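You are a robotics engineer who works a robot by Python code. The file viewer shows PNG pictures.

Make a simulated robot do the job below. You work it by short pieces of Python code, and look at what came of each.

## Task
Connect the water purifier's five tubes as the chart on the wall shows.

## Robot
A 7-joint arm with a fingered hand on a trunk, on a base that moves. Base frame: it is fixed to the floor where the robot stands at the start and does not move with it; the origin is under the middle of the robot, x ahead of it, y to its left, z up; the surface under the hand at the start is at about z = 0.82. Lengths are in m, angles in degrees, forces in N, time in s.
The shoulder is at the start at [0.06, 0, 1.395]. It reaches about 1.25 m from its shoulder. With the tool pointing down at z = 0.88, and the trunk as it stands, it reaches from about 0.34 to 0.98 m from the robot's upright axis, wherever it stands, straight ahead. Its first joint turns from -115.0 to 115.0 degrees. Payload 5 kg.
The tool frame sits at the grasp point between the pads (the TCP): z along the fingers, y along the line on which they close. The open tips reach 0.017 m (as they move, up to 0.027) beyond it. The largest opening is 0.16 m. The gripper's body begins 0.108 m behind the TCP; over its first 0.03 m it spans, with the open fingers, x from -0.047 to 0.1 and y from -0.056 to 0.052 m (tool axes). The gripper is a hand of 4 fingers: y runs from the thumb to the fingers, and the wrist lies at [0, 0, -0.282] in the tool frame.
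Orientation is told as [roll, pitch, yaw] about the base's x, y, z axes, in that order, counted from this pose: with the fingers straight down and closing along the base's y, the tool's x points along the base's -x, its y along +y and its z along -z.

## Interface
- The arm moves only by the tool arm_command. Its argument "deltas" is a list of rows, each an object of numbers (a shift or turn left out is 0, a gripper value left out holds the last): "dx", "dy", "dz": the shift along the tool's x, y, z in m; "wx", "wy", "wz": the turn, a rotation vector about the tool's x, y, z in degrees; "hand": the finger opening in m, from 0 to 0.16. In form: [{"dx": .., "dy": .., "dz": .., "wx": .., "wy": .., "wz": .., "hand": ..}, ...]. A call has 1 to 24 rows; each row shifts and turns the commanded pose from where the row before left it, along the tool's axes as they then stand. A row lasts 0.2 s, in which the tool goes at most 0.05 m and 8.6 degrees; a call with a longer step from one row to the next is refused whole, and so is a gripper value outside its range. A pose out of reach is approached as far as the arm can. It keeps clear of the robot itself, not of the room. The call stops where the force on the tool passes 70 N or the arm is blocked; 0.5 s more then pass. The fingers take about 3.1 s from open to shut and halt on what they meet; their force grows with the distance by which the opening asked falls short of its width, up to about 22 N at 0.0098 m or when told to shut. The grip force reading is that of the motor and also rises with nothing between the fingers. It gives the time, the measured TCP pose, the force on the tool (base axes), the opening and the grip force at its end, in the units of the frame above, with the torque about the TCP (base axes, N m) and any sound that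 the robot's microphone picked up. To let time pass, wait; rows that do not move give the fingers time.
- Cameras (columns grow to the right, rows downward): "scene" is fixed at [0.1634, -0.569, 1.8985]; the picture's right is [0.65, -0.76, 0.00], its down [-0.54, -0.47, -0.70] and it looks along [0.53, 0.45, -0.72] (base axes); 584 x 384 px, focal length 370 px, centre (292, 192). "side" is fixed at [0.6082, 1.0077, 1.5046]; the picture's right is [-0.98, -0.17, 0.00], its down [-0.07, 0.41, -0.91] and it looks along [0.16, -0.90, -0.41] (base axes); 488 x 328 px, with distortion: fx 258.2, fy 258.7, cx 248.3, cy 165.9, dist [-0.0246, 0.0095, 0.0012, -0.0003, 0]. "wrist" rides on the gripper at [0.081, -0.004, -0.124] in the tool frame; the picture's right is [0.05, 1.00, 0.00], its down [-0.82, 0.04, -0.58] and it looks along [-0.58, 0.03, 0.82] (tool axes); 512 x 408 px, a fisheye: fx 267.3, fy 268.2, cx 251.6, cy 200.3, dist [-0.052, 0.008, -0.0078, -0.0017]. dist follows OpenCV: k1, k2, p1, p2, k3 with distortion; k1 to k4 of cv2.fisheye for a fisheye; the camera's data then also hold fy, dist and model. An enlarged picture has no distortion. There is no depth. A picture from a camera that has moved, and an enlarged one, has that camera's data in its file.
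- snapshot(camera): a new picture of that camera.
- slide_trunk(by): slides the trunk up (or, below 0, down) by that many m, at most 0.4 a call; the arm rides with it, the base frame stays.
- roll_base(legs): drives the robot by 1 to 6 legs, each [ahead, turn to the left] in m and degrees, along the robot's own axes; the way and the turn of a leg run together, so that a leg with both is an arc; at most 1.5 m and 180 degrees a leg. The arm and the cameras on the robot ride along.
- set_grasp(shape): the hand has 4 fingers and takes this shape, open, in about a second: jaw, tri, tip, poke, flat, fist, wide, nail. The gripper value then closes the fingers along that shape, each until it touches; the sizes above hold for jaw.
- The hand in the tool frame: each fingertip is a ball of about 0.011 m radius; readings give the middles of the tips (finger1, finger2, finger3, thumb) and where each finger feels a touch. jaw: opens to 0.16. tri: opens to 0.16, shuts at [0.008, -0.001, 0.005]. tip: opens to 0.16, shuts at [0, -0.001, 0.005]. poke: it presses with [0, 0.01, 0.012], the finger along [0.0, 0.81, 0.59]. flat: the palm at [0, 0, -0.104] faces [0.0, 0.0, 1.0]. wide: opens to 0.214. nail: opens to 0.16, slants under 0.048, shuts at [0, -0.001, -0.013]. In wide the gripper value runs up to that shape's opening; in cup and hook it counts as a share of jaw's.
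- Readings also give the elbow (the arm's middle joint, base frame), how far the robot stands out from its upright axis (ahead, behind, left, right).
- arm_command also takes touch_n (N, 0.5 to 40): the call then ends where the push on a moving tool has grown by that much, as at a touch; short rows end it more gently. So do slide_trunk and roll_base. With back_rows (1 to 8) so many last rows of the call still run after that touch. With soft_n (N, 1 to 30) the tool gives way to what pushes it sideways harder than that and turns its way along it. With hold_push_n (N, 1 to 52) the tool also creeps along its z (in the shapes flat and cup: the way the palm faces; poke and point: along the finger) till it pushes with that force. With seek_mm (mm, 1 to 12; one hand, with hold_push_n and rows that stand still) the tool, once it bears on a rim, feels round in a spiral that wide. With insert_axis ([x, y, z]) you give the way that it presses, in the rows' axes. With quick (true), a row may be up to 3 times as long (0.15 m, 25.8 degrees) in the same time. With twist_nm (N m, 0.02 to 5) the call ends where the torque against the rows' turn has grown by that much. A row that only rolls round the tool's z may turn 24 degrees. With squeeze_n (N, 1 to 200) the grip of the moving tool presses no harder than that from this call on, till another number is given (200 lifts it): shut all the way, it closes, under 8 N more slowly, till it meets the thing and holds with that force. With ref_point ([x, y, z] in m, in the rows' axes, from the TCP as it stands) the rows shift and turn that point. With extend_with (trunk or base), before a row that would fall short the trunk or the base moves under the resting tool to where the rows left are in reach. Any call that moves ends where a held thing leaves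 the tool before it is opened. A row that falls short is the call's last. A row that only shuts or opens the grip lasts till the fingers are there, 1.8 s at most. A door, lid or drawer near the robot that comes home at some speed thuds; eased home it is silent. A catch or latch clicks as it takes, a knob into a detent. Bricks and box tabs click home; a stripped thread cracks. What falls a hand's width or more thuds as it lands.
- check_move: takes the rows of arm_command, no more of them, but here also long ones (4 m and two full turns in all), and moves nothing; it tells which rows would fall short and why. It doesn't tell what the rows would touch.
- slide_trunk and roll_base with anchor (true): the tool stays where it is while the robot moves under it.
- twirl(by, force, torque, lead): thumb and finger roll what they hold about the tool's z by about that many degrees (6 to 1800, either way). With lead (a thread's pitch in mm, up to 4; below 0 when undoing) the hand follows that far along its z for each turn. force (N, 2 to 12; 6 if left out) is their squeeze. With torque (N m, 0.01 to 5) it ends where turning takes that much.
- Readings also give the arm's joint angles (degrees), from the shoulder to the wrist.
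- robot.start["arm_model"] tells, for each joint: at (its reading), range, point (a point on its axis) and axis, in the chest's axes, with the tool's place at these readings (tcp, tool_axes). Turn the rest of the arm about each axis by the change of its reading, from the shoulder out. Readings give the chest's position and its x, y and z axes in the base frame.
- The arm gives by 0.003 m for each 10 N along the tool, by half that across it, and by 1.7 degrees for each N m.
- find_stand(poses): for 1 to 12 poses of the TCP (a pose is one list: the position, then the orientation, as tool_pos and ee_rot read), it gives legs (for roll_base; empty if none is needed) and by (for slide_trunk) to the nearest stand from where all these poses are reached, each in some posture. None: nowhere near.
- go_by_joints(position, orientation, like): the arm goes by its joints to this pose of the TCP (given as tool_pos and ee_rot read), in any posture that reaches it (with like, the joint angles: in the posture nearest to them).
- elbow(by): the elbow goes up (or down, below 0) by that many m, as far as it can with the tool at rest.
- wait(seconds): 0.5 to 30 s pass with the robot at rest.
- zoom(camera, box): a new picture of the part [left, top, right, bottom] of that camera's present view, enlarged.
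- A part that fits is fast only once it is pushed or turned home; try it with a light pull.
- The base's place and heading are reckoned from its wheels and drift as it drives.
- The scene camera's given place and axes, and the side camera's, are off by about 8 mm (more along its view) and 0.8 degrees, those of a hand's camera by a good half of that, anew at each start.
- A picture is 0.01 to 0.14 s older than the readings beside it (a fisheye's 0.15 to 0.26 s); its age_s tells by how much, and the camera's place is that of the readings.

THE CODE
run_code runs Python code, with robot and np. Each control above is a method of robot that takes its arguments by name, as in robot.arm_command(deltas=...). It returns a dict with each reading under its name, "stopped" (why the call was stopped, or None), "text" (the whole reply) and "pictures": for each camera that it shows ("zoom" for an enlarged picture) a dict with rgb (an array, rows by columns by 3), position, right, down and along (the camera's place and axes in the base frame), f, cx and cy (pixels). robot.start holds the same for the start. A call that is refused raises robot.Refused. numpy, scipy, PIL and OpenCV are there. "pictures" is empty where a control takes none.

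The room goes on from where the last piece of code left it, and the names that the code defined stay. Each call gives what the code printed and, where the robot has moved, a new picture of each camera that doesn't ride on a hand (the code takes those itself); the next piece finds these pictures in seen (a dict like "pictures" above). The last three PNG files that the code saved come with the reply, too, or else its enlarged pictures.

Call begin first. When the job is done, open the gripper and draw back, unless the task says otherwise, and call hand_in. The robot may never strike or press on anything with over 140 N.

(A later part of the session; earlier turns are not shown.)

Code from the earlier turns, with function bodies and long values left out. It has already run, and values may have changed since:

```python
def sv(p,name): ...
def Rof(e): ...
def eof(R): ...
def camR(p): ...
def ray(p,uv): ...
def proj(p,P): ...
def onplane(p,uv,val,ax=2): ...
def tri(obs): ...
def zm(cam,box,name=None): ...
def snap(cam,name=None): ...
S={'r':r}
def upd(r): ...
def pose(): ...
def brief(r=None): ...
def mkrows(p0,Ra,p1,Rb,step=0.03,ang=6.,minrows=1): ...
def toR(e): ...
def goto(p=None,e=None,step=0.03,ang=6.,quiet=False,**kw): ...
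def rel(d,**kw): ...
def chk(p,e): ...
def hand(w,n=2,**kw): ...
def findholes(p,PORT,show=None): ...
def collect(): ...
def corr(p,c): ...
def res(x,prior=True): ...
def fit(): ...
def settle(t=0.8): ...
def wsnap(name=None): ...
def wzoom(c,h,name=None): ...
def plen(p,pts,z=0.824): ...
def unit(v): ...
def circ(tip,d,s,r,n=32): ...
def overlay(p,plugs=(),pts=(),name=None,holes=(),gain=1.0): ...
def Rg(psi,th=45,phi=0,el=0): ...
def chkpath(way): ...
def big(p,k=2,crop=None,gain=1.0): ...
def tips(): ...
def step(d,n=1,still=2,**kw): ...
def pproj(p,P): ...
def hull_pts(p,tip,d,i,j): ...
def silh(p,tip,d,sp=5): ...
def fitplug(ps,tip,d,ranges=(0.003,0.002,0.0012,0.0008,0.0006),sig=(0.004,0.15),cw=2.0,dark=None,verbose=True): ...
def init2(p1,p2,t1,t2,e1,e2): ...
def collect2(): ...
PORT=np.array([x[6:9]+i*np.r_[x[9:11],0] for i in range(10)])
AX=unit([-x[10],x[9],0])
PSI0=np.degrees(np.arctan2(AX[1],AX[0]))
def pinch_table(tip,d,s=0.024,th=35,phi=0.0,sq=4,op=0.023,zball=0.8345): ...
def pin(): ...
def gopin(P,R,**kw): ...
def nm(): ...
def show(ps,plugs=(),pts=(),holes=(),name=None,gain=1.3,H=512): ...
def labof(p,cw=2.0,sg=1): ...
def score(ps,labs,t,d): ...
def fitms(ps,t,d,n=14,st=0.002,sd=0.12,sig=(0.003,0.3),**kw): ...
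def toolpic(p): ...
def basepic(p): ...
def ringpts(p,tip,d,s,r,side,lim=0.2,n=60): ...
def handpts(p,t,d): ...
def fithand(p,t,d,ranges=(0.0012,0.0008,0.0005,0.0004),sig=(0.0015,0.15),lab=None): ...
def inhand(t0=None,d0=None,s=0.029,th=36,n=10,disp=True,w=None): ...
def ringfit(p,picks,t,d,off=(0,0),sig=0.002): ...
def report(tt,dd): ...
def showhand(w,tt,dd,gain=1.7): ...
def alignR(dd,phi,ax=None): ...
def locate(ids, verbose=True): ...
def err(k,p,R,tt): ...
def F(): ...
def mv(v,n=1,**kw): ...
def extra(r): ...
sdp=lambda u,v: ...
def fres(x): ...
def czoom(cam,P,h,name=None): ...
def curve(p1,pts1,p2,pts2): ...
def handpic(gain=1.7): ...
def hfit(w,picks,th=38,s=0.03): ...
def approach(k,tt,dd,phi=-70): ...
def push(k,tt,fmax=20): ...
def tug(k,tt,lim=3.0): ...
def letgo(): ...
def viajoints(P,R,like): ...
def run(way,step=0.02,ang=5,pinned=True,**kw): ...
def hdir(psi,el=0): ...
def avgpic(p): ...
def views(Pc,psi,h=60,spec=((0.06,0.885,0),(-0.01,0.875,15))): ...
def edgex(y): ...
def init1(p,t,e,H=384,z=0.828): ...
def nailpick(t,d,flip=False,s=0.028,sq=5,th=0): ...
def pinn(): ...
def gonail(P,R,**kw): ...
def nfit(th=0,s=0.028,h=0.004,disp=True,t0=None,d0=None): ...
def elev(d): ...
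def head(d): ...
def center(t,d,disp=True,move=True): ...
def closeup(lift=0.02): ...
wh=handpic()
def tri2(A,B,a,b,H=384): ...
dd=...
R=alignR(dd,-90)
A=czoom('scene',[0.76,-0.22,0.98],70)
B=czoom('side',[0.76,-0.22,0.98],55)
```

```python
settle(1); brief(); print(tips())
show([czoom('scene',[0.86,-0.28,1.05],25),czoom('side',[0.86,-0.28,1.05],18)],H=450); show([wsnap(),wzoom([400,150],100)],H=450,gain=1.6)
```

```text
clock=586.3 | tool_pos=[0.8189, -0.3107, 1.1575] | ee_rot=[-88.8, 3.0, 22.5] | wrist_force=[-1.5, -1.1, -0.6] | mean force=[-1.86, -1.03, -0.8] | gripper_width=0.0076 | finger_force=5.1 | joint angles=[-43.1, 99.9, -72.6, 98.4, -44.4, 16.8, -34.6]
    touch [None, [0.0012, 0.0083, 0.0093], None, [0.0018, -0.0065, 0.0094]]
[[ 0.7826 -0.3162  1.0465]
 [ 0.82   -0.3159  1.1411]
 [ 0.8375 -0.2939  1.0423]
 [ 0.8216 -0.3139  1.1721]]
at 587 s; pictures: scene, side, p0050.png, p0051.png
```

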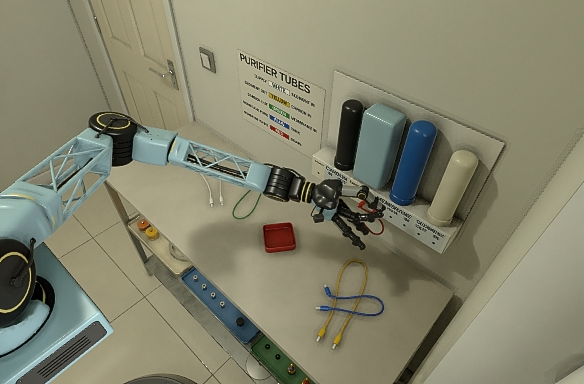

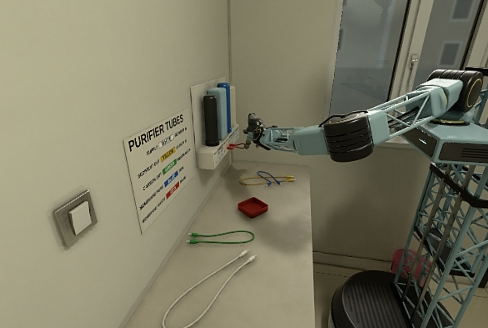

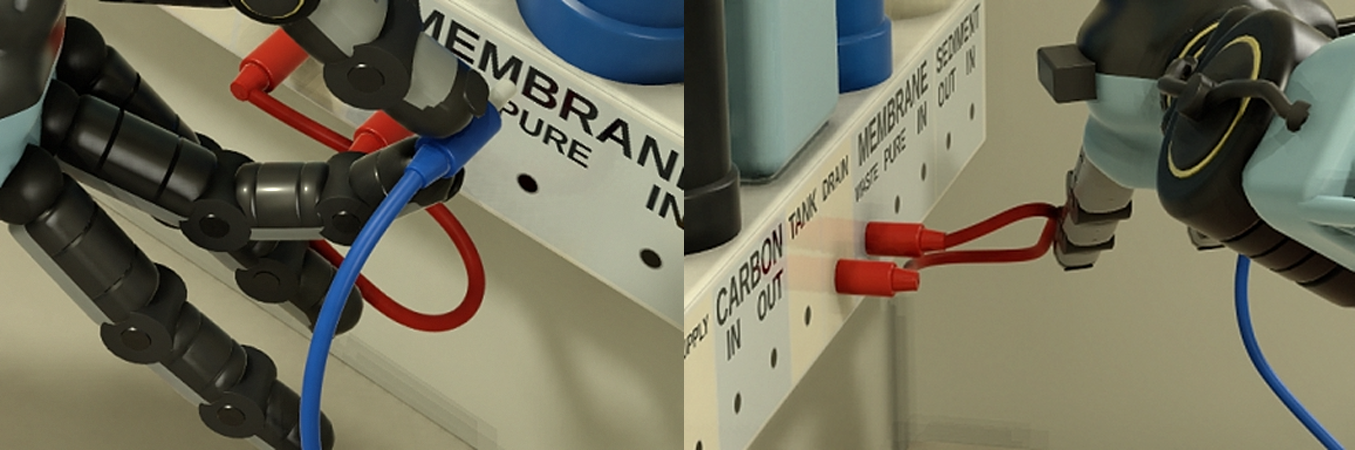

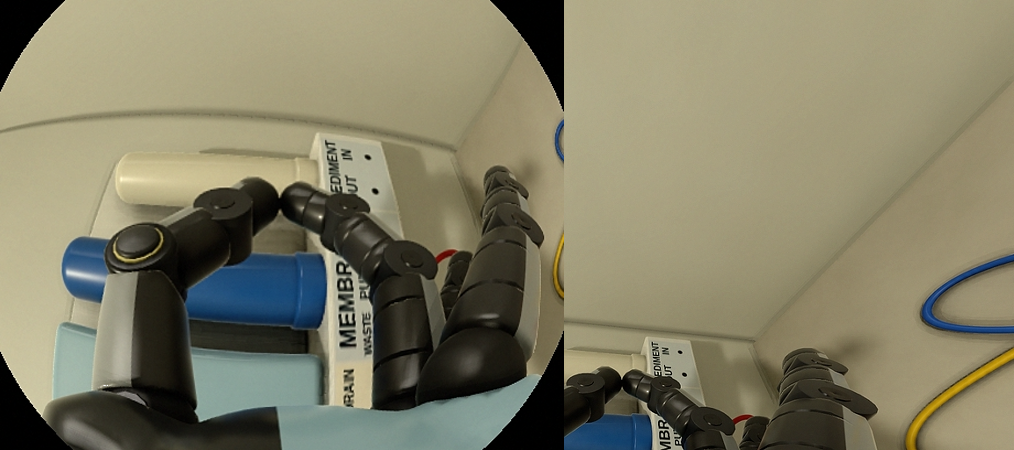

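```python
hand(0.03,1); settle(1); print(np.round(F(),1))
ims=[]
for i in range(3):
    r=step([-0.015,0.012,0.008],n=4,still=4); print(np.round(F(),1),r['stopped'],r.get('touch')); ims.append(czoom('scene',[0.85,-0.27,1.05],30))
    if np.linalg.norm(F())>5: break
show(ims,H=370)
```

```text
[-1.4 -0.4 -0.6]
[-1.1 -0.5 -0.5] None None
[-0.   0.2  0.3] None None
[ 0.2 -0.2  0.1] None None
at 596 s; pictures: scene, side, p0052.png
```

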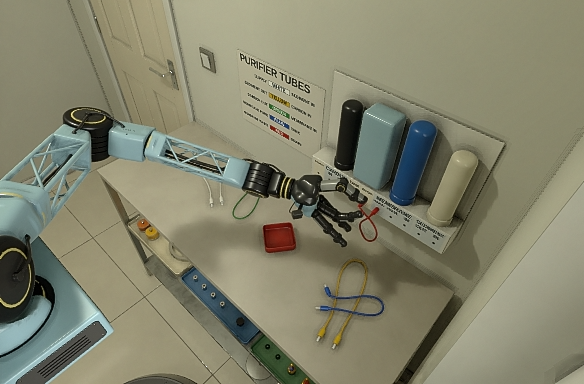

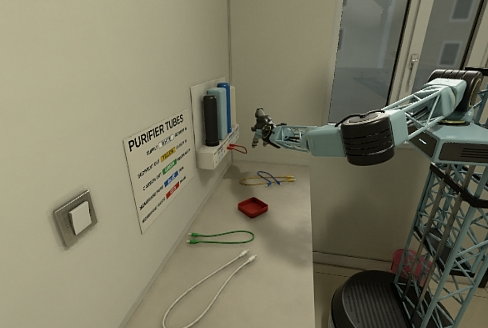

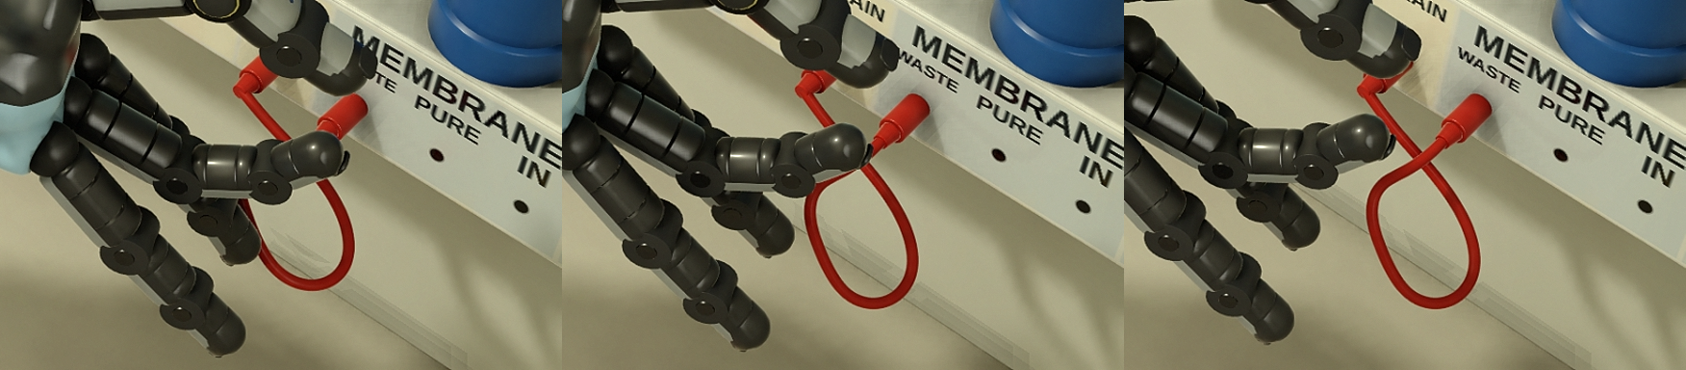

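```python
run([([0.68,-0.22,1.20],Rg(-20,35,-70)),([0.60,-0.1,1.22],Rg(-60,20,-20)),([0.58,0.05,1.25],Rg(-90,0,0))],step=0.025,ang=5); settle(1)
A=czoom('scene',[0.86,-0.28,1.02],25); B=czoom('side',[0.86,-0.28,1.02],18); show([A,B],H=384)
A2=czoom('scene',[0.68,-0.36,0.83],50); B2=czoom('side',[0.68,-0.36,0.83],25); show([A2,B2],H=384)
```

```text
clock=603.1 | tool_pos=[0.58, 0.0496, 1.2548] | ee_rot=[0.0, -0.2, -90.1] | wrist_force=[0.1, 0.3, 0.1] | gripper_width=0.0309 | finger_force=0.0 | joint angles=[-42.8, 22.6, -43.9, 122.1, 22.6, 43.5, -15.7]
at 604 s; pictures: scene, side, p0053.png, p0054.png
```

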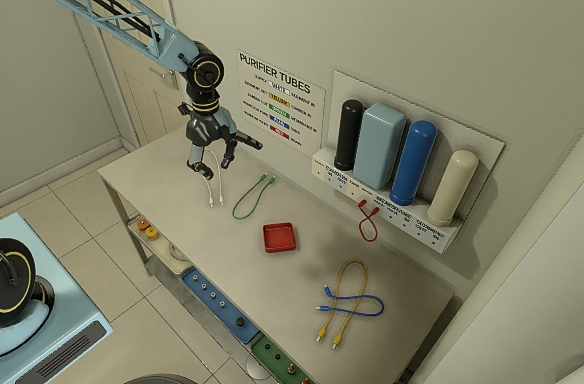

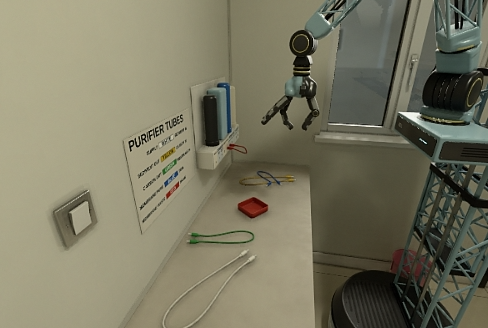

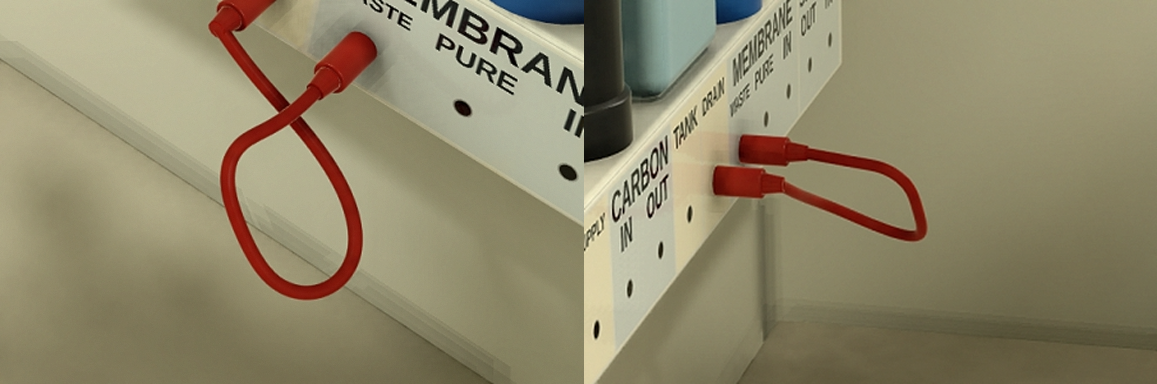

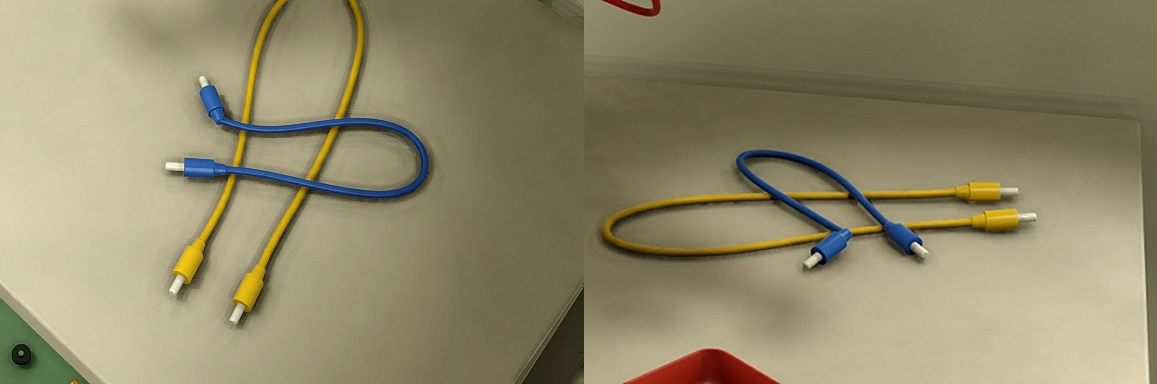

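```python
kb=327/384; sp=lambda L:[((u-584)*kb,v*kb) for u,v in L]
curve(A,[(290,112),(240,145),(228,190)],B,sp([(808,153),(850,160),(890,169),(912,192),(921,225)]))
curve(A,[(250,255),(300,292)],B,sp([(890,169),(912,192),(921,225),(917,237),(900,234)]))
curve(A,[(260,85),(330,165),(356,235)],B,sp([(785,188),(830,208),(870,224),(900,234),(917,237)]))
bs=[tri2(A2,B2,(167,166),(925,255))[0],tri2(A2,B2,(227,170),(888,226))[0]]; bf=[tri2(A2,B2,(202,78),(807,265))[0],tri2(A2,B2,(220,122),(848,233))[0]]
print(bs,head(unit(bs[0]-bs[1])),bf,head(unit(bf[0]-bf[1])))
```

```text
(290, 112) (array([ 0.8756, -0.2646,  1.0433]), [0.0, 0.0])
(240, 145) (array([ 0.8493, -0.2586,  1.0417]), [0.0001, 0.0001])
(228, 190) (array([ 0.8367, -0.2635,  1.0291]), [0.0001, 0.0001])
(250, 255) (array([ 0.8339, -0.2801,  1.0043]), [0.0, 0.0])
(300, 292) (array([ 0.8379, -0.3026,  0.9958]), [0.0, 0.0])
(260, 85) (array([ 0.8899, -0.2432,  1.0309]), [0.0, 0.0])
(330, 165) (array([ 0.8883, -0.2815,  1.0123]), [0.0001, 0.0001])
(356, 235) (array([ 0.8762, -0.3044,  0.9972]), [0.0, 0.0])
[array([ 0.6328, -0.2701,  0.827 ]), array([ 0.662 , -0.3091,  0.828 ])] 126.89451451087902 [array([ 0.716 , -0.2421,  0.8259]), array([ 0.6896, -0.2807,  0.8341])] 55.69105619195411
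at 604 s; pictures: none, as the robot has not moved
```

```python
Pc=(bf[0]+bf[1])/2
hand(0.06,1)
viajoints([0.66,-0.27,1.05],Rg(56,20,0),[10,55,10,105,-90,-28,-70])
V=views(Pc,56,h=55,spec=((0.06,0.885,5),(-0.005,0.87,28)))
t,d=fitms(V,bf[0],unit(bf[0]-bf[1]),n=8); show(V,[(t,d)],H=384)
G=t-d*0.031; print(G)
chkpath([(G,Rg(head(d),40,0,elev(d))),(G+[0,0,0.1],Rg(head(d),40,-15,elev(d))),([0.76,-0.18,1.05],Rg(25,40,-55)),([0.86,-0.172,1.045],Rg(PSI0,40,-75))])
```

```text
clock=611.1 | tool_pos=[0.66, -0.2704, 1.0504] | ee_rot=[0.0, -20.1, 56.1] | wrist_force=[0.5, -0.2, 0.5] | gripper_width=0.0597 | finger_force=0.1 | joint angles=[19.0, 48.8, -18.0, 105.0, -124.0, -41.7, -44.6]
clock=614.1 | tool_pos=[0.7344, -0.2114, 0.8892] | ee_rot=[0.3, -5.1, 55.9] | wrist_force=[-0.3, -0.2, 0.4] | gripper_width=0.0597 | finger_force=0.1 | joint angles=[2.5, 67.8, -23.8, 90.5, -126.5, -33.9, -25.5]
clock=616.3 | tool_pos=[0.6994, -0.2682, 0.8743] | ee_rot=[-0.1, -27.8, 56.0] | wrist_force=[-0.2, 0.4, -0.5] | gripper_width=0.0597 | finger_force=0.1 | joint angles=[29.6, 68.0, -5.4, 92.0, -116.4, -37.2, -55.3]
scores [np.float64(0.77), np.float64(0.77), np.float64(0.77), np.float64(0.77), np.float64(0.75)] tip [ 0.7168 -0.2421  0.8214] d [ 0.5402  0.7817 -0.3117] heading 55.4 elev -18.2
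[ 0.7    -0.2663  0.8311]
6 every row is in reach
fingertips at the last pose, as now bent (base frame): [[0.829, -0.146, 0.924], [0.864, -0.165, 1.006], [0.875, -0.109, 0.933], [0.862, -0.185, 1.086]]
at 617 s; pictures: scene, side, p0055.png
```

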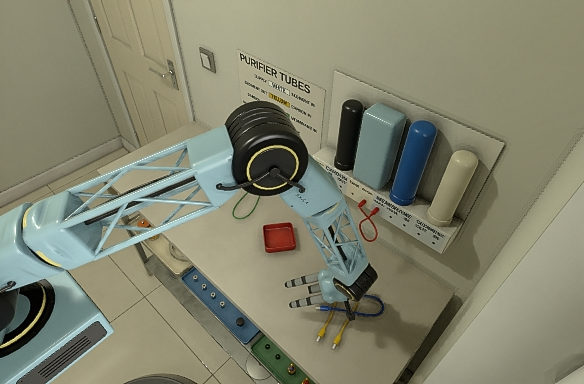

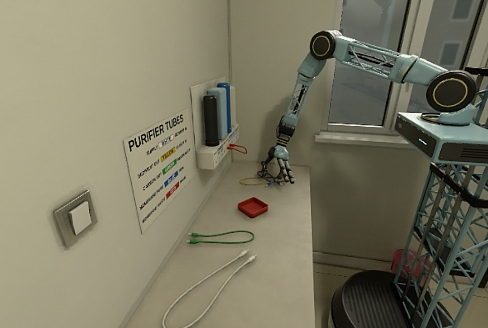

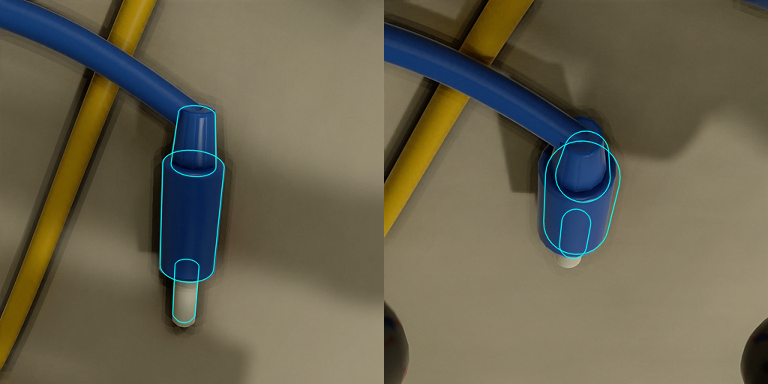

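```python
t,d=fitplug(V,np.array([0.7175,-0.241,0.8245]),hdir(55.4,-11),ranges=(0.001,0.0007),sig=(0.001,0.03))
d=hdir(55.4,-11); t[2]=0.8245
pinch_table(t,d,s=0.031,th=27,phi=0,sq=4,op=0.023)
r=step([0,0,0.014],n=3); print(r['gripper_width'],r['finger_force'],r.get('touch'))
wh=handpic()
```

```text
tip [ 0.7171 -0.2417  0.8244] d [ 0.5536  0.7998 -0.2321] heading 55.3 elev -13.4 n 247 med 0.83
clock=622.5 | stopped=stopped in row 6: the force on the tool changed by as much as was asked; the commanded pose now lies on the row's line, as far along as the tool got | tool_pos=[0.6978, -0.269, 0.8403] | ee_rot=[0.0, -26.8, 55.5] | wrist_force=[0.0, -0.2, 1.9] | gripper_width=0.0231 | finger_force=0.0 | joint angles=[29.4, 71.2, -5.4, 89.9, -115.3, -35.8, -55.9]
clock=623.1 | tool_pos=[0.698, -0.2676, 0.8407] | ee_rot=[0.0, -26.8, 55.5] | wrist_force=[0.4, 0.0, 1.6] | mean force=[-0.16, -0.37, 2.01] | gripper_width=0.0232 | finger_force=0.1 | joint angles=[29.4, 71.2, -5.4, 90.0, -115.2, -35.7, -55.9]
    touch [None, None, None, [0.0082, -0.0274, 0.0189]]
clock=625.1 | tool_pos=[0.6979, -0.2678, 0.8411] | ee_rot=[0.0, -26.8, 55.5] | wrist_force=[0.5, 0.6, 2.5] | mean force=[0.16, -0.33, 2.88] | gripper_width=0.0091 | finger_force=3.6 | joint angles=[29.3, 71.2, -5.4, 90.0, -115.2, -35.8, -55.8]
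    touch [None, [0.0005, 0.0056, 0.0083], None, [0.0046, -0.0132, 0.0127]]
[[0.0294, 0.1104, -0.0041], [0.0004, 0.0151, 0.0073], [-0.0305, 0.1103, -0.0034], [0.0, -0.0175, 0.0042]]
0.0083 3.1 [None, [0.0014, 0.006, 0.0077], None, [0.0028, -0.0075, 0.0065]]
at 626 s; pictures: scene, side, p0056.png
```

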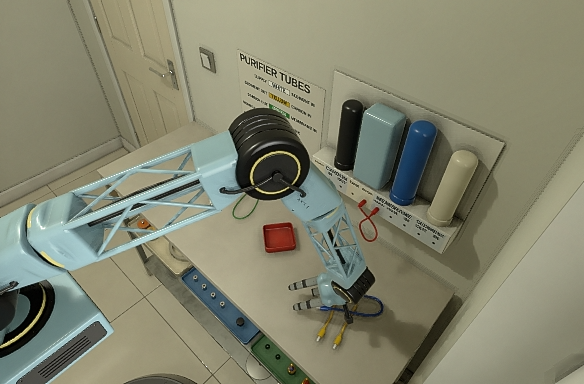

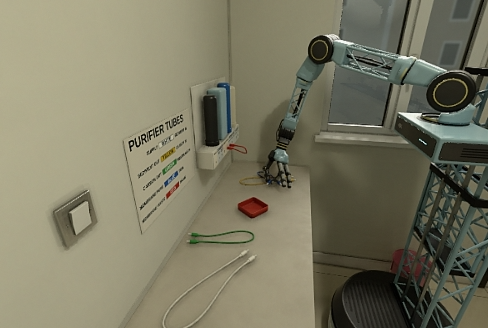

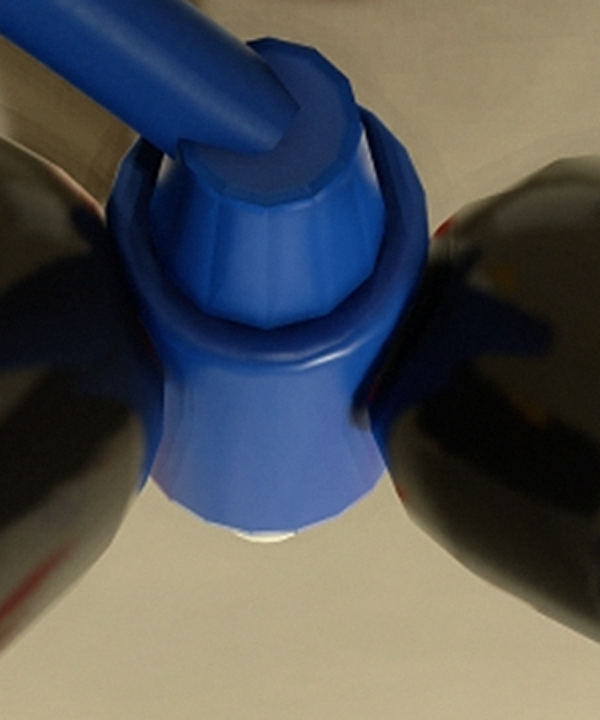

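```python
TC=np.array([0.7528,-0.0038,0.82]); TH=hdir(49.6)
P=TC-TH*0.0215
ok=run([([0.715,-0.17,0.855],Rg(60,27,0)),([0.715,-0.09,0.874],Rg(56,22,0)),(P+[0,0,0.053],Rg(50,12,0)),(P+[0,0,0.034],Rg(50,5,0))],step=0.015,ang=3)
if ok:
    rel([0,0,-0.005],step=0.002,touch_n=1.5); hand(0.028,1); settle(1)
show([wzoom([252,170],80),czoom('scene',P+[-0.03,-0.08,0.02],50),czoom('side',P+[0,0,0.02],25)],H=384)
```

```text
clock=632.8 | tool_pos=[0.7379, -0.0201, 0.8593] | ee_rot=[0.0, -4.8, 49.8] | wrist_force=[-0.8, 0.0, -0.8] | gripper_width=0.0084 | finger_force=2.8 | joint angles=[-13.0, 68.2, -21.4, 95.7, -119.0, -26.7, -11.9]
    touch [None, [0.0006, 0.0058, 0.0083], None, [0.0027, -0.0081, 0.0064]]
clock=634.0 | tool_pos=[0.7372, -0.0195, 0.8542] | ee_rot=[-0.1, -4.8, 49.9] | wrist_force=[-0.2, -0.1, 0.3] | gripper_width=0.0084 | finger_force=3.0 | joint angles=[-12.9, 68.7, -21.3, 95.4, -118.8, -26.5, -12.0]
    touch [None, [0.0007, 0.0051, 0.0076], None, [0.0027, -0.0079, 0.0069]]
at 637 s; pictures: scene, side, p0057.png
```

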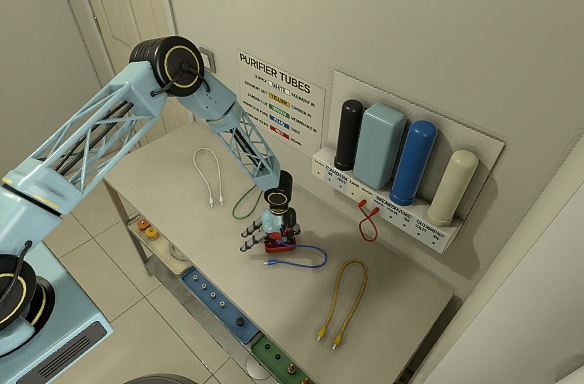

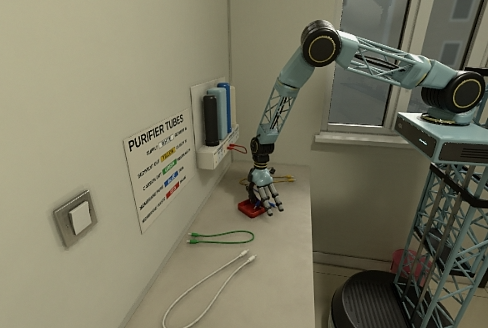

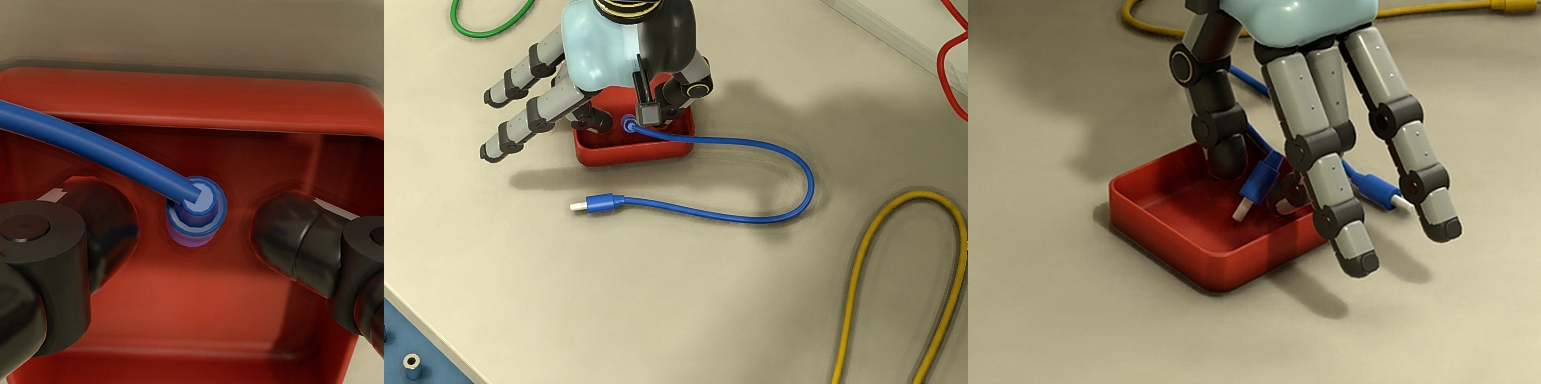

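```python
w=avgpic(wzoom([254,184],55)); B=czoom('side',pin(),9)
t0=np.array([0.757,0.002,0.826]); d0=hdir(50,-45)
wq=avgpic(wzoom([252,170],80)); e0,_=tri([(wq,(199*512/384,193*512/384)),(czoom('scene',P+[-0.03,-0.08,0.02],50),(628-384,121))]); print(e0,_)
Bq=czoom('side',P+[0,0,0.02],25); t0=onplane(Bq,((1238-968)*327/384,219*327/384),0.826); print(t0,np.linalg.norm(t0-e0),elev(unit(t0-e0)))
t,d=fitms([w,B],t0,unit(t0-e0),n=10); show([w,B],[(t,d)],[pin()],H=384)
```

```text
[ 0.7257 -0.0299  0.861 ] [0.0032, 0.0032]
[ 0.7473 -0.0102  0.826 ] 0.04559492908334145 -50.082090919498725
scores [np.float64(0.86), np.float64(0.86), np.float64(0.86), np.float64(0.86), np.float64(0.86)] tip [ 0.7482 -0.0072  0.827 ] d [ 0.456   0.516  -0.7251] heading 48.5 elev -46.5
at 637 s; pictures: p0058.png
```

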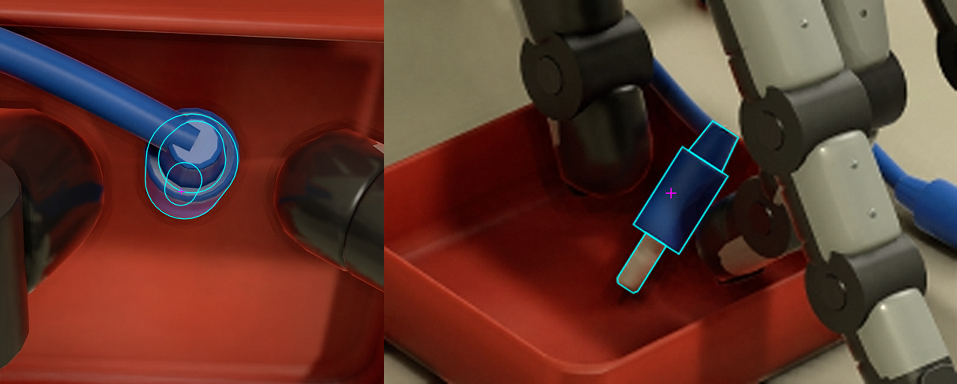

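```python
G=t-d*0.0305; R=Rg(head(d),41,0,elev(d))
gopin(G,R,step=0.003,ang=2,touch_n=2.5,quiet=True)
tt,dd=center(t,d)
def grip(sq=8):
    hand(0.0,2,squeeze_n=4); r=hand(0.0,1,squeeze_n=sq); print('grip',r['clock'],r['gripper_width'],r['finger_force'],r.get('touch')); return r['gripper_width']>0.008
k=3
if grip(8):
    ok=run([(G+[0,0,0.05],Rg(49,41,0,-40)),([0.76,-0.09,0.99],Rg(35,41,-35,-15)),([0.80,-0.15,1.04],Rg(10,41,-65,0)),(PORT[k]-AX*0.06,Rg(PSI0,41,-75))],step=0.025,ang=6)
    settle(0.5); wh=handpic(); show([czoom('scene',[0.78,-0.15,0.93],60),czoom('side',[0.78,-0.15,0.93],50)],H=384)
```

```text
scores [np.float64(0.93), np.float64(0.92), np.float64(0.92), np.float64(0.92), np.float64(0.92)] tip [-0.0197 -0.0018  0.0207] d [-0.7527  0.0074  0.6583] heading 179.4 elev 41.2
tip [-0.0217 -0.0017  0.0239] theta 41.2 yaw 0.4 s 0.0288 off [-0.     -0.0009 -0.    ]
grip 642.6 0.0115 8.5 [None, [-0.0008, 0.0071, 0.004], None, [0.0016, -0.0072, 0.0048]]
clock=649.8 | tool_pos=[0.8643, -0.1667, 1.0437] | ee_rot=[-78.9, -9.4, 38.3] | wrist_force=[-0.2, 0.4, -0.3] | gripper_width=0.0116 | finger_force=7.6 | joint angles=[20.2, 74.8, 30.9, 98.4, -141.3, 91.0, -19.2]
    touch [None, [0.0005, 0.0077, 0.0042], None, [0.0004, -0.0074, 0.0048]]
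at 652 s; pictures: scene, side, p0059.png, p0060.png, p0061.png
```

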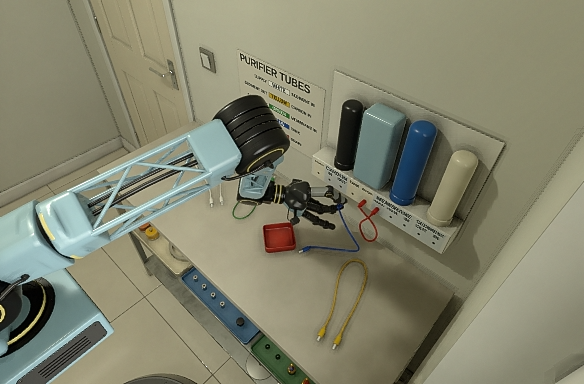

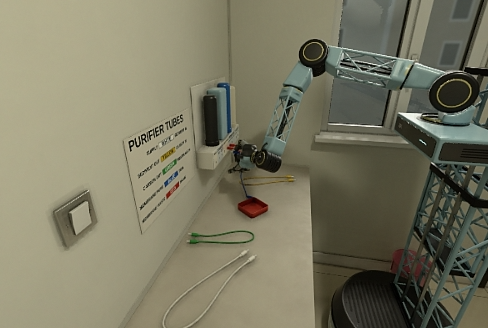

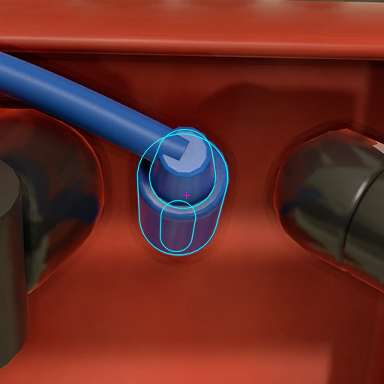

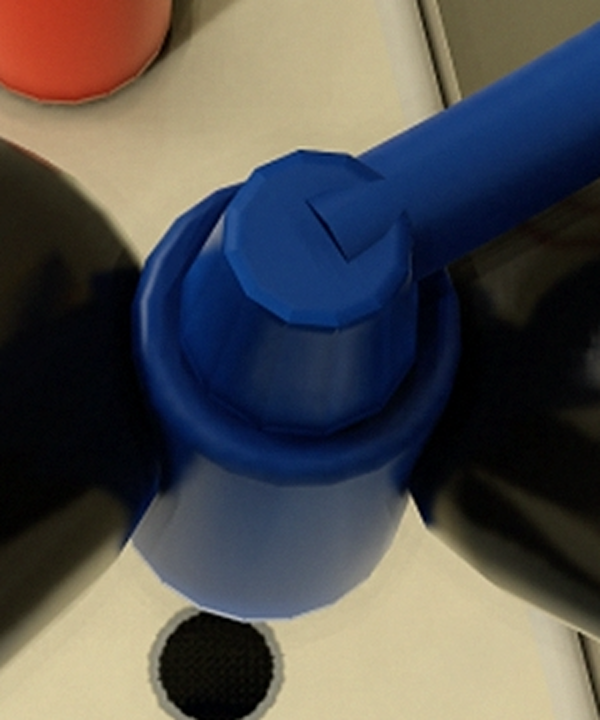

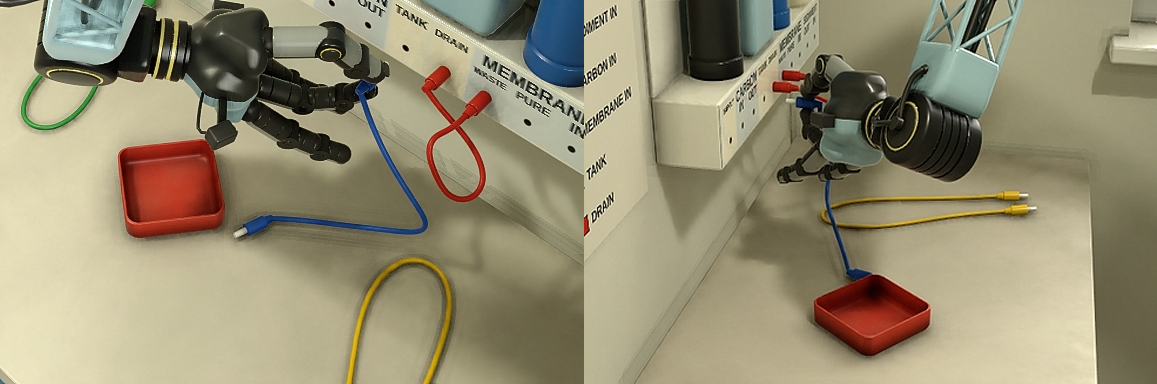

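```python
tt,dd=hfit(wh,{'front':[(133,545),(165,590),(215,613),(265,619),(320,606),(365,575),(400,520)],
'rear':[(134,325),(145,270),(178,218),(232,186),(460,320),(450,275),(165,428),(215,467),(290,486),(360,474),(415,438),(448,385)],
'boot':[(224,240),(235,280),(265,312),(305,329),(355,324),(395,298),(412,255),(240,185),(275,160),(310,150),(350,155)]},th=40,s=0.029)
def insert(k,tt,dd,phi=-75):
    if not approach(k,tt,dd,phi): return False
    hand(0.0,1,squeeze_n=22)
    ok=push(k,tt)
    if ok: tug(k,tt); letgo()
    return ok
print(insert(3,tt,dd))
```

```text
rms px 1.7979576877062904
tip [-0.0222 -0.0015  0.0223] theta 38.8 yaw -1.8 s 0.0282 off [-0.0003  0.0004 -0.0003]
holes [1, 2, 6] corr mm [-0.4  0.5 -0.8] deg [0.01 0.02 0.02] res [ 0.1  0.1 -0.  -0.   0.1 -0. ]
tip err mm [-20.    2.2  -0.2] axis err [0.3 0.3]
holes [1, 2, 6] corr mm [-0.2  0.6 -0.3] deg [-0.    0.01  0.  ] res [-0.1  0.1  0.2  0.  -0.  -0. ]
tip err mm [-4.2 -0.4  0.2] [ 0.2 -0.1 -0.2]
cmd -2.2 depth -3.3 [ 0.3 -0.4 -0.2] 
cmd -0.2 depth 0.0 [-0.2  0.1 -0.7] 
cmd 1.8 depth 3.2 [-0.7  0.3  0. ] 
cmd 3.8 depth 3.6 [-3.5  0.3  0.6] 
cmd 5.8 depth 5.6 [-3.1  0.1 -0.9] 
cmd 7.8 depth 7.3 [-4.  -0.4  0.5] 
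cmd 9.8 depth 9.2 [-6.7  0.3  0.3] 
cmd 10.8 depth 9.4 [-7.3 -0.5  0.2] 
cmd 11.8 depth 9.1 [-8.6  0.6  1.3] 
cmd 12.8 depth 9.6 [-9.8 -0.3  0. ] 
cmd 13.8 depth 9.9 [-11.1  -0.6   1.2] 
cmd 14.8 depth 10.4 [-13.3  -1.4   1.5] 
cmd 15.8 depth 10.8 [-14.8  -1.3   1.2] 
cmd 16.8 depth 13.6 [-13.   -0.9   1.4] ['heard: snap']
cmd 17.8 depth 14.8 [-11.   -0.4   0.7] 
cmd 18.8 depth 15.0 [-14.3  -1.1   1. ] 
tug: depth before 15.0, under pull 14.7 [3.3 0.2 1.1] []
relaxed [ 0.3 -0.4  1. ]
True
at 683 s; pictures: scene, side, p0062.png, p0063.png
```

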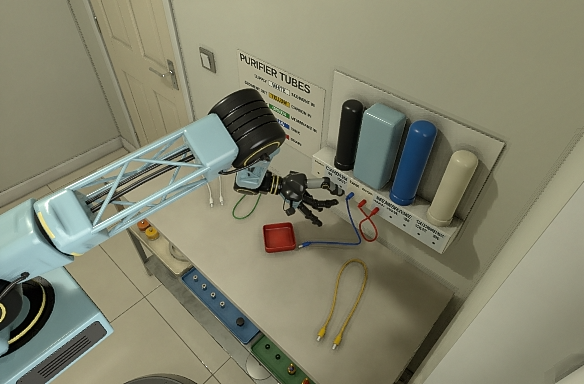

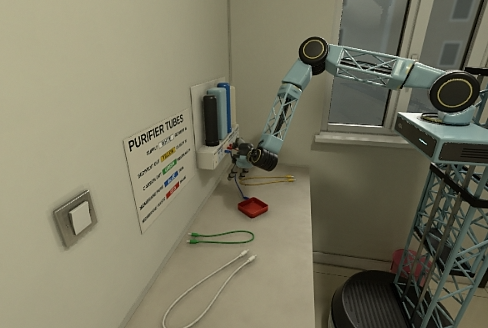

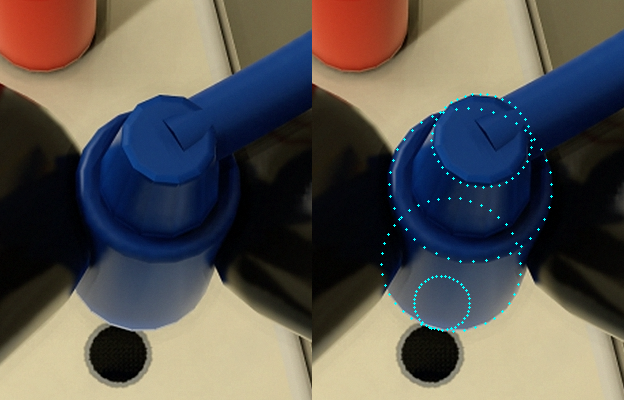

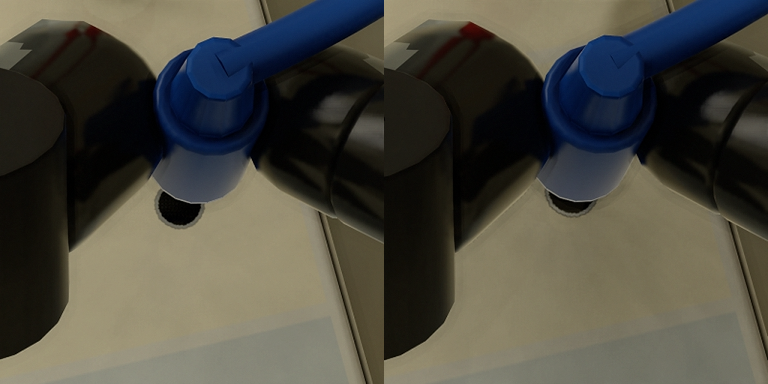

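```python
run([([0.78,-0.08,1.08],Rg(-10,38,-65)),([0.66,0.0,1.12],Rg(-40,25,-30)),([0.60,0.08,1.15],Rg(-80,10,0))],step=0.025,ang=5); settle(1)
A=czoom('scene',[0.83,-0.16,0.90],50); B=czoom('side',[0.83,-0.16,0.90],35); show([A,B],H=512)
```

```text
clock=689.6 | tool_pos=[0.5988, 0.0782, 1.1569] | ee_rot=[0.1, -10.1, -80.2] | wrist_force=[0.4, -0.5, 0.0] | gripper_width=0.0301 | finger_force=0.1 | joint angles=[41.6, 62.5, 76.6, 121.3, -76.5, 74.4, 64.3]
at 691 s; pictures: scene, side, p0064.png
```

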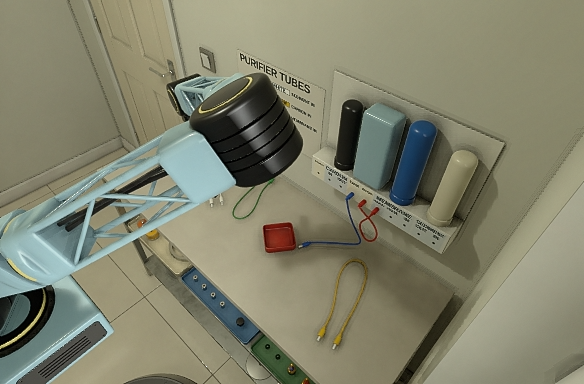

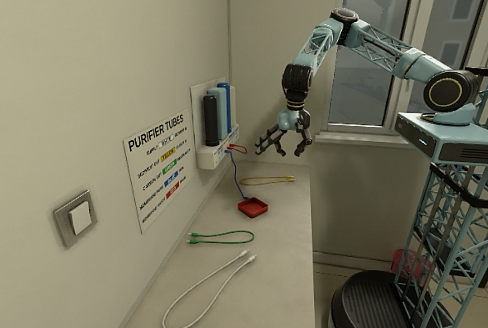

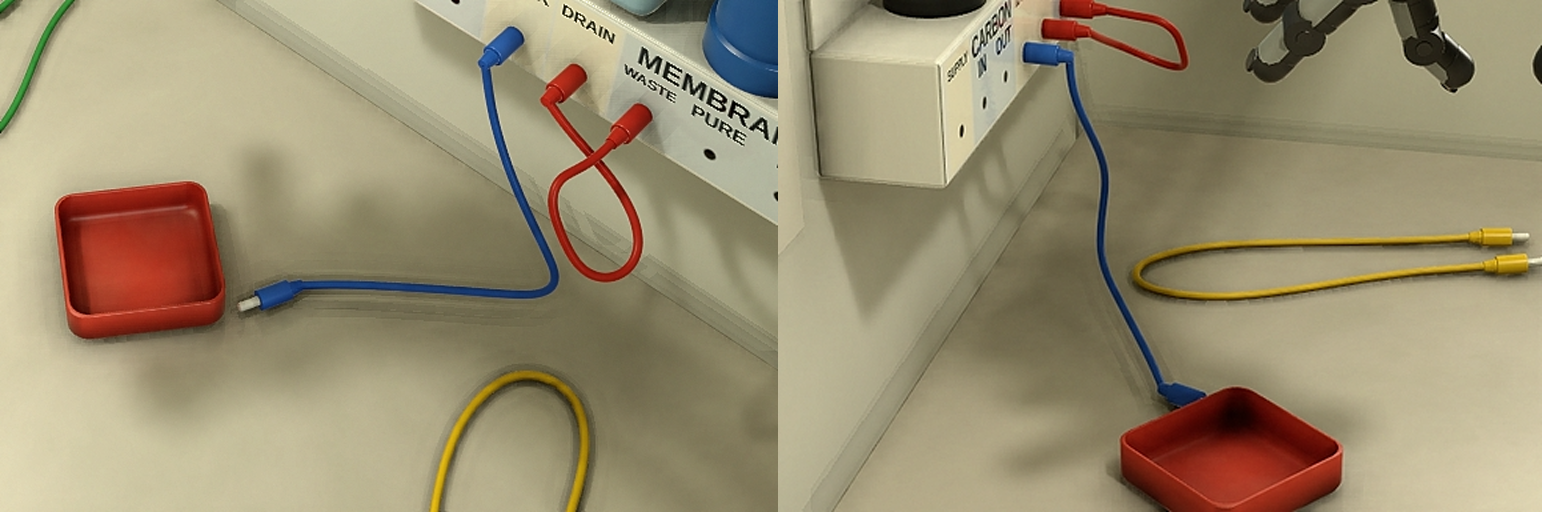

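```python
print(S['r']['elbow'])
viajoints([0.66,-0.05,1.08],Rg(-205,0,0),[-15,50,-25,105,45,35,70]); print(S['r']['elbow'])
hand(0.06,1)
t0=onplane(A,(240*384/512,307*384/512),0.826); e0=onplane(A,(300*384/512,285*384/512),0.829); print(t0,e0,head(unit(t0-e0)))
Pc=(t0+e0)/2
V=views(Pc,head(unit(t0-e0)),h=55,spec=((0.085,0.89,0),(0.02,0.885,0)))
t,d=fitms(V,t0,unit(t0-e0),n=10,st=0.003); show(V,[(t,d)],H=384)
```

```text
[0.4228, -0.2619, 1.6136]
clock=696.1 | tool_pos=[0.6605, -0.0485, 1.08] | ee_rot=[-0.1, 0.1, 155.0] | wrist_force=[1.0, 0.1, 0.2] | gripper_width=0.0301 | finger_force=0.1 | joint angles=[-19.8, 44.1, -31.1, 112.9, 40.2, 34.1, 76.4]
[0.4209, 0.1044, 1.7255]
[ 0.7747 -0.0791  0.826 ] [ 0.8153 -0.0997  0.829 ] 153.0679961762325
clock=700.2 | tool_pos=[0.7185, -0.0516, 0.8956] | ee_rot=[0.2, -0.3, 153.3] | wrist_force=[0.2, 0.3, -1.1] | gripper_width=0.0589 | finger_force=0.1 | joint angles=[-12.3, 64.5, -22.2, 97.8, 46.8, 27.9, 75.6]
clock=702.4 | tool_pos=[0.7777, -0.0816, 0.8902] | ee_rot=[0.0, 0.2, 152.8] | wrist_force=[0.0, -0.1, -0.1] | gripper_width=0.0589 | finger_force=0.2 | joint angles=[-10.6, 68.8, -24.9, 87.5, 44.8, 33.7, 78.8]
scores [np.float64(0.92), np.float64(0.92), np.float64(0.91), np.float64(0.91), np.float64(0.9)] tip [ 0.7757 -0.0804  0.8297] d [-0.906   0.4079 -0.1134] heading 155.8 elev -6.5
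at 703 s; pictures: scene, side, p0065.png
```

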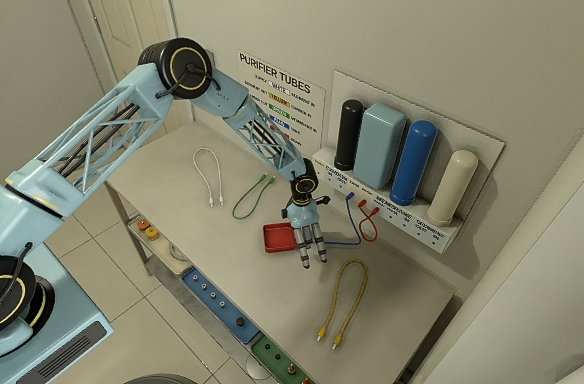

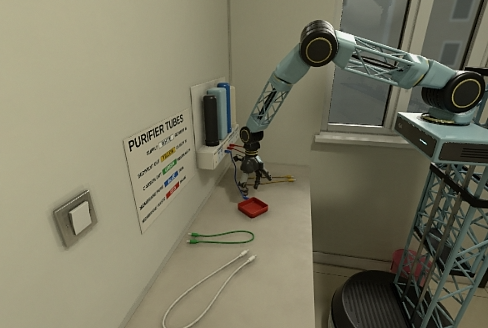

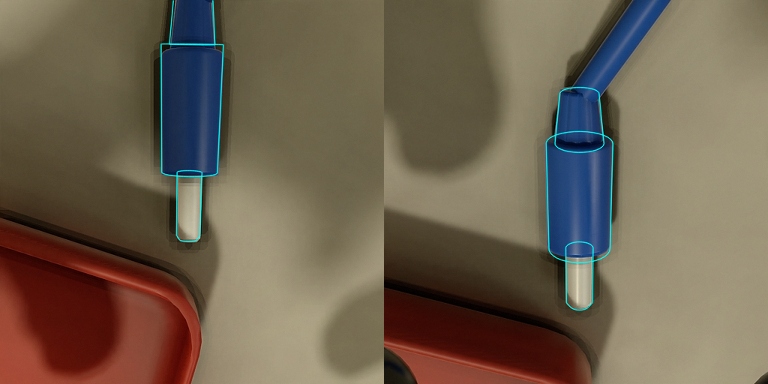

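```python
t[2]=0.827; d=hdir(head(d))
pinch_table(t,d,s=0.029,th=0,phi=0,sq=3)
r=step([0,0,0.012],n=3); print(r['gripper_width'],r['finger_force'],r.get('touch'),r['stopped'])
def totray(psi,along=0.0,inside=0.013,slope=25):
    hd=hdir(psi); lf=hdir(psi+90); boot=TC-hd*(0.054-inside)+lf*along
    P=boot+hd*0.019; z0=0.82
    return P
if r['gripper_width']>0.005:
    P=totray(139.6)
    ok=run([(pin()*[1,1,0]+[0.002,0.005,0.868],Rg(150,0)),(P+[0,0,0.052],Rg(139.6,-8)),(P+[0,0,0.034],Rg(139.6,-22))],step=0.008,ang=3)
    if ok:
        rel([0,0,-0.004],step=0.002,touch_n=1.5); hand(0.028,1); settle(1)
show([wzoom([252,170],80),czoom('scene',P+[0.03,-0.06,0.02],40),czoom('side',P+[0,0,0.02],20)],H=384)
```

```text
clock=709.4 | stopped=stopped in row 6: the force on the tool changed by as much as was asked; the commanded pose now lies on the row's line, as far along as the tool got | tool_pos=[0.8015, -0.0933, 0.8381] | ee_rot=[0.1, 0.2, 155.7] | wrist_force=[-0.3, -0.1, 1.7] | gripper_width=0.0241 | finger_force=0.0 | joint angles=[-8.9, 75.4, -25.0, 79.5, 44.9, 35.1, 77.4]
    touch [None, None, None, [-0.0027, -0.0263, 0.02]]
clock=710.1 | tool_pos=[0.8016, -0.0933, 0.8383] | ee_rot=[0.1, 0.2, 155.7] | wrist_force=[-0.9, -0.2, 3.1] | mean force=[-0.64, 0.33, 3.23] | gripper_width=0.023 | finger_force=0.0 | joint angles=[-8.9, 75.4, -24.9, 79.5, 44.9, 35.1, 77.3]
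    touch [None, None, None, [-0.0015, -0.0281, 0.0201]]
clock=712.1 | tool_pos=[0.8024, -0.0922, 0.8397] | ee_rot=[-0.2, 0.2, 155.8] | wrist_force=[0.5, 0.1, 2.9] | mean force=[0.36, 0.47, 3.15] | gripper_width=0.0082 | finger_force=3.0 | joint angles=[-8.8, 75.3, -24.8, 79.5, 45.0, 35.1, 77.1]
    touch [None, [0.0, 0.008, 0.0096], None, [-0.0012, -0.0122, 0.013]]
[[0.0293, 0.1133, -0.0062], [-0.0003, 0.015, 0.0055], [-0.0294, 0.1118, -0.0049], [0.0009, -0.0171, 0.004]]
0.0076 2.8 [None, [-0.0003, 0.0071, 0.0091], None, [-0.0003, -0.0062, 0.0077]] None
clock=718.6 | tool_pos=[0.7657, -0.0172, 0.8583] | ee_rot=[-0.1, 22.1, 139.5] | wrist_force=[0.0, -0.3, 0.6] | gripper_width=0.0075 | finger_force=3.3 | joint angles=[-19.7, 68.2, -18.8, 100.1, 57.0, -0.6, 88.0]
    touch [None, [-0.0005, 0.0071, 0.009], None, [-0.0002, -0.0062, 0.0078]]
clock=719.5 | tool_pos=[0.7666, -0.017, 0.8543] | ee_rot=[-0.1, 22.1, 139.5] | wrist_force=[0.8, 0.8, 0.1] | gripper_width=0.0075 | finger_force=2.7 | joint angles=[-19.6, 68.6, -18.6, 99.7, 57.0, -0.7, 88.0]
    touch [None, [-0.0002, 0.007, 0.0091], None, [0.0006, -0.0059, 0.0092]]
at 722 s; pictures: scene, side, p0066.png
```

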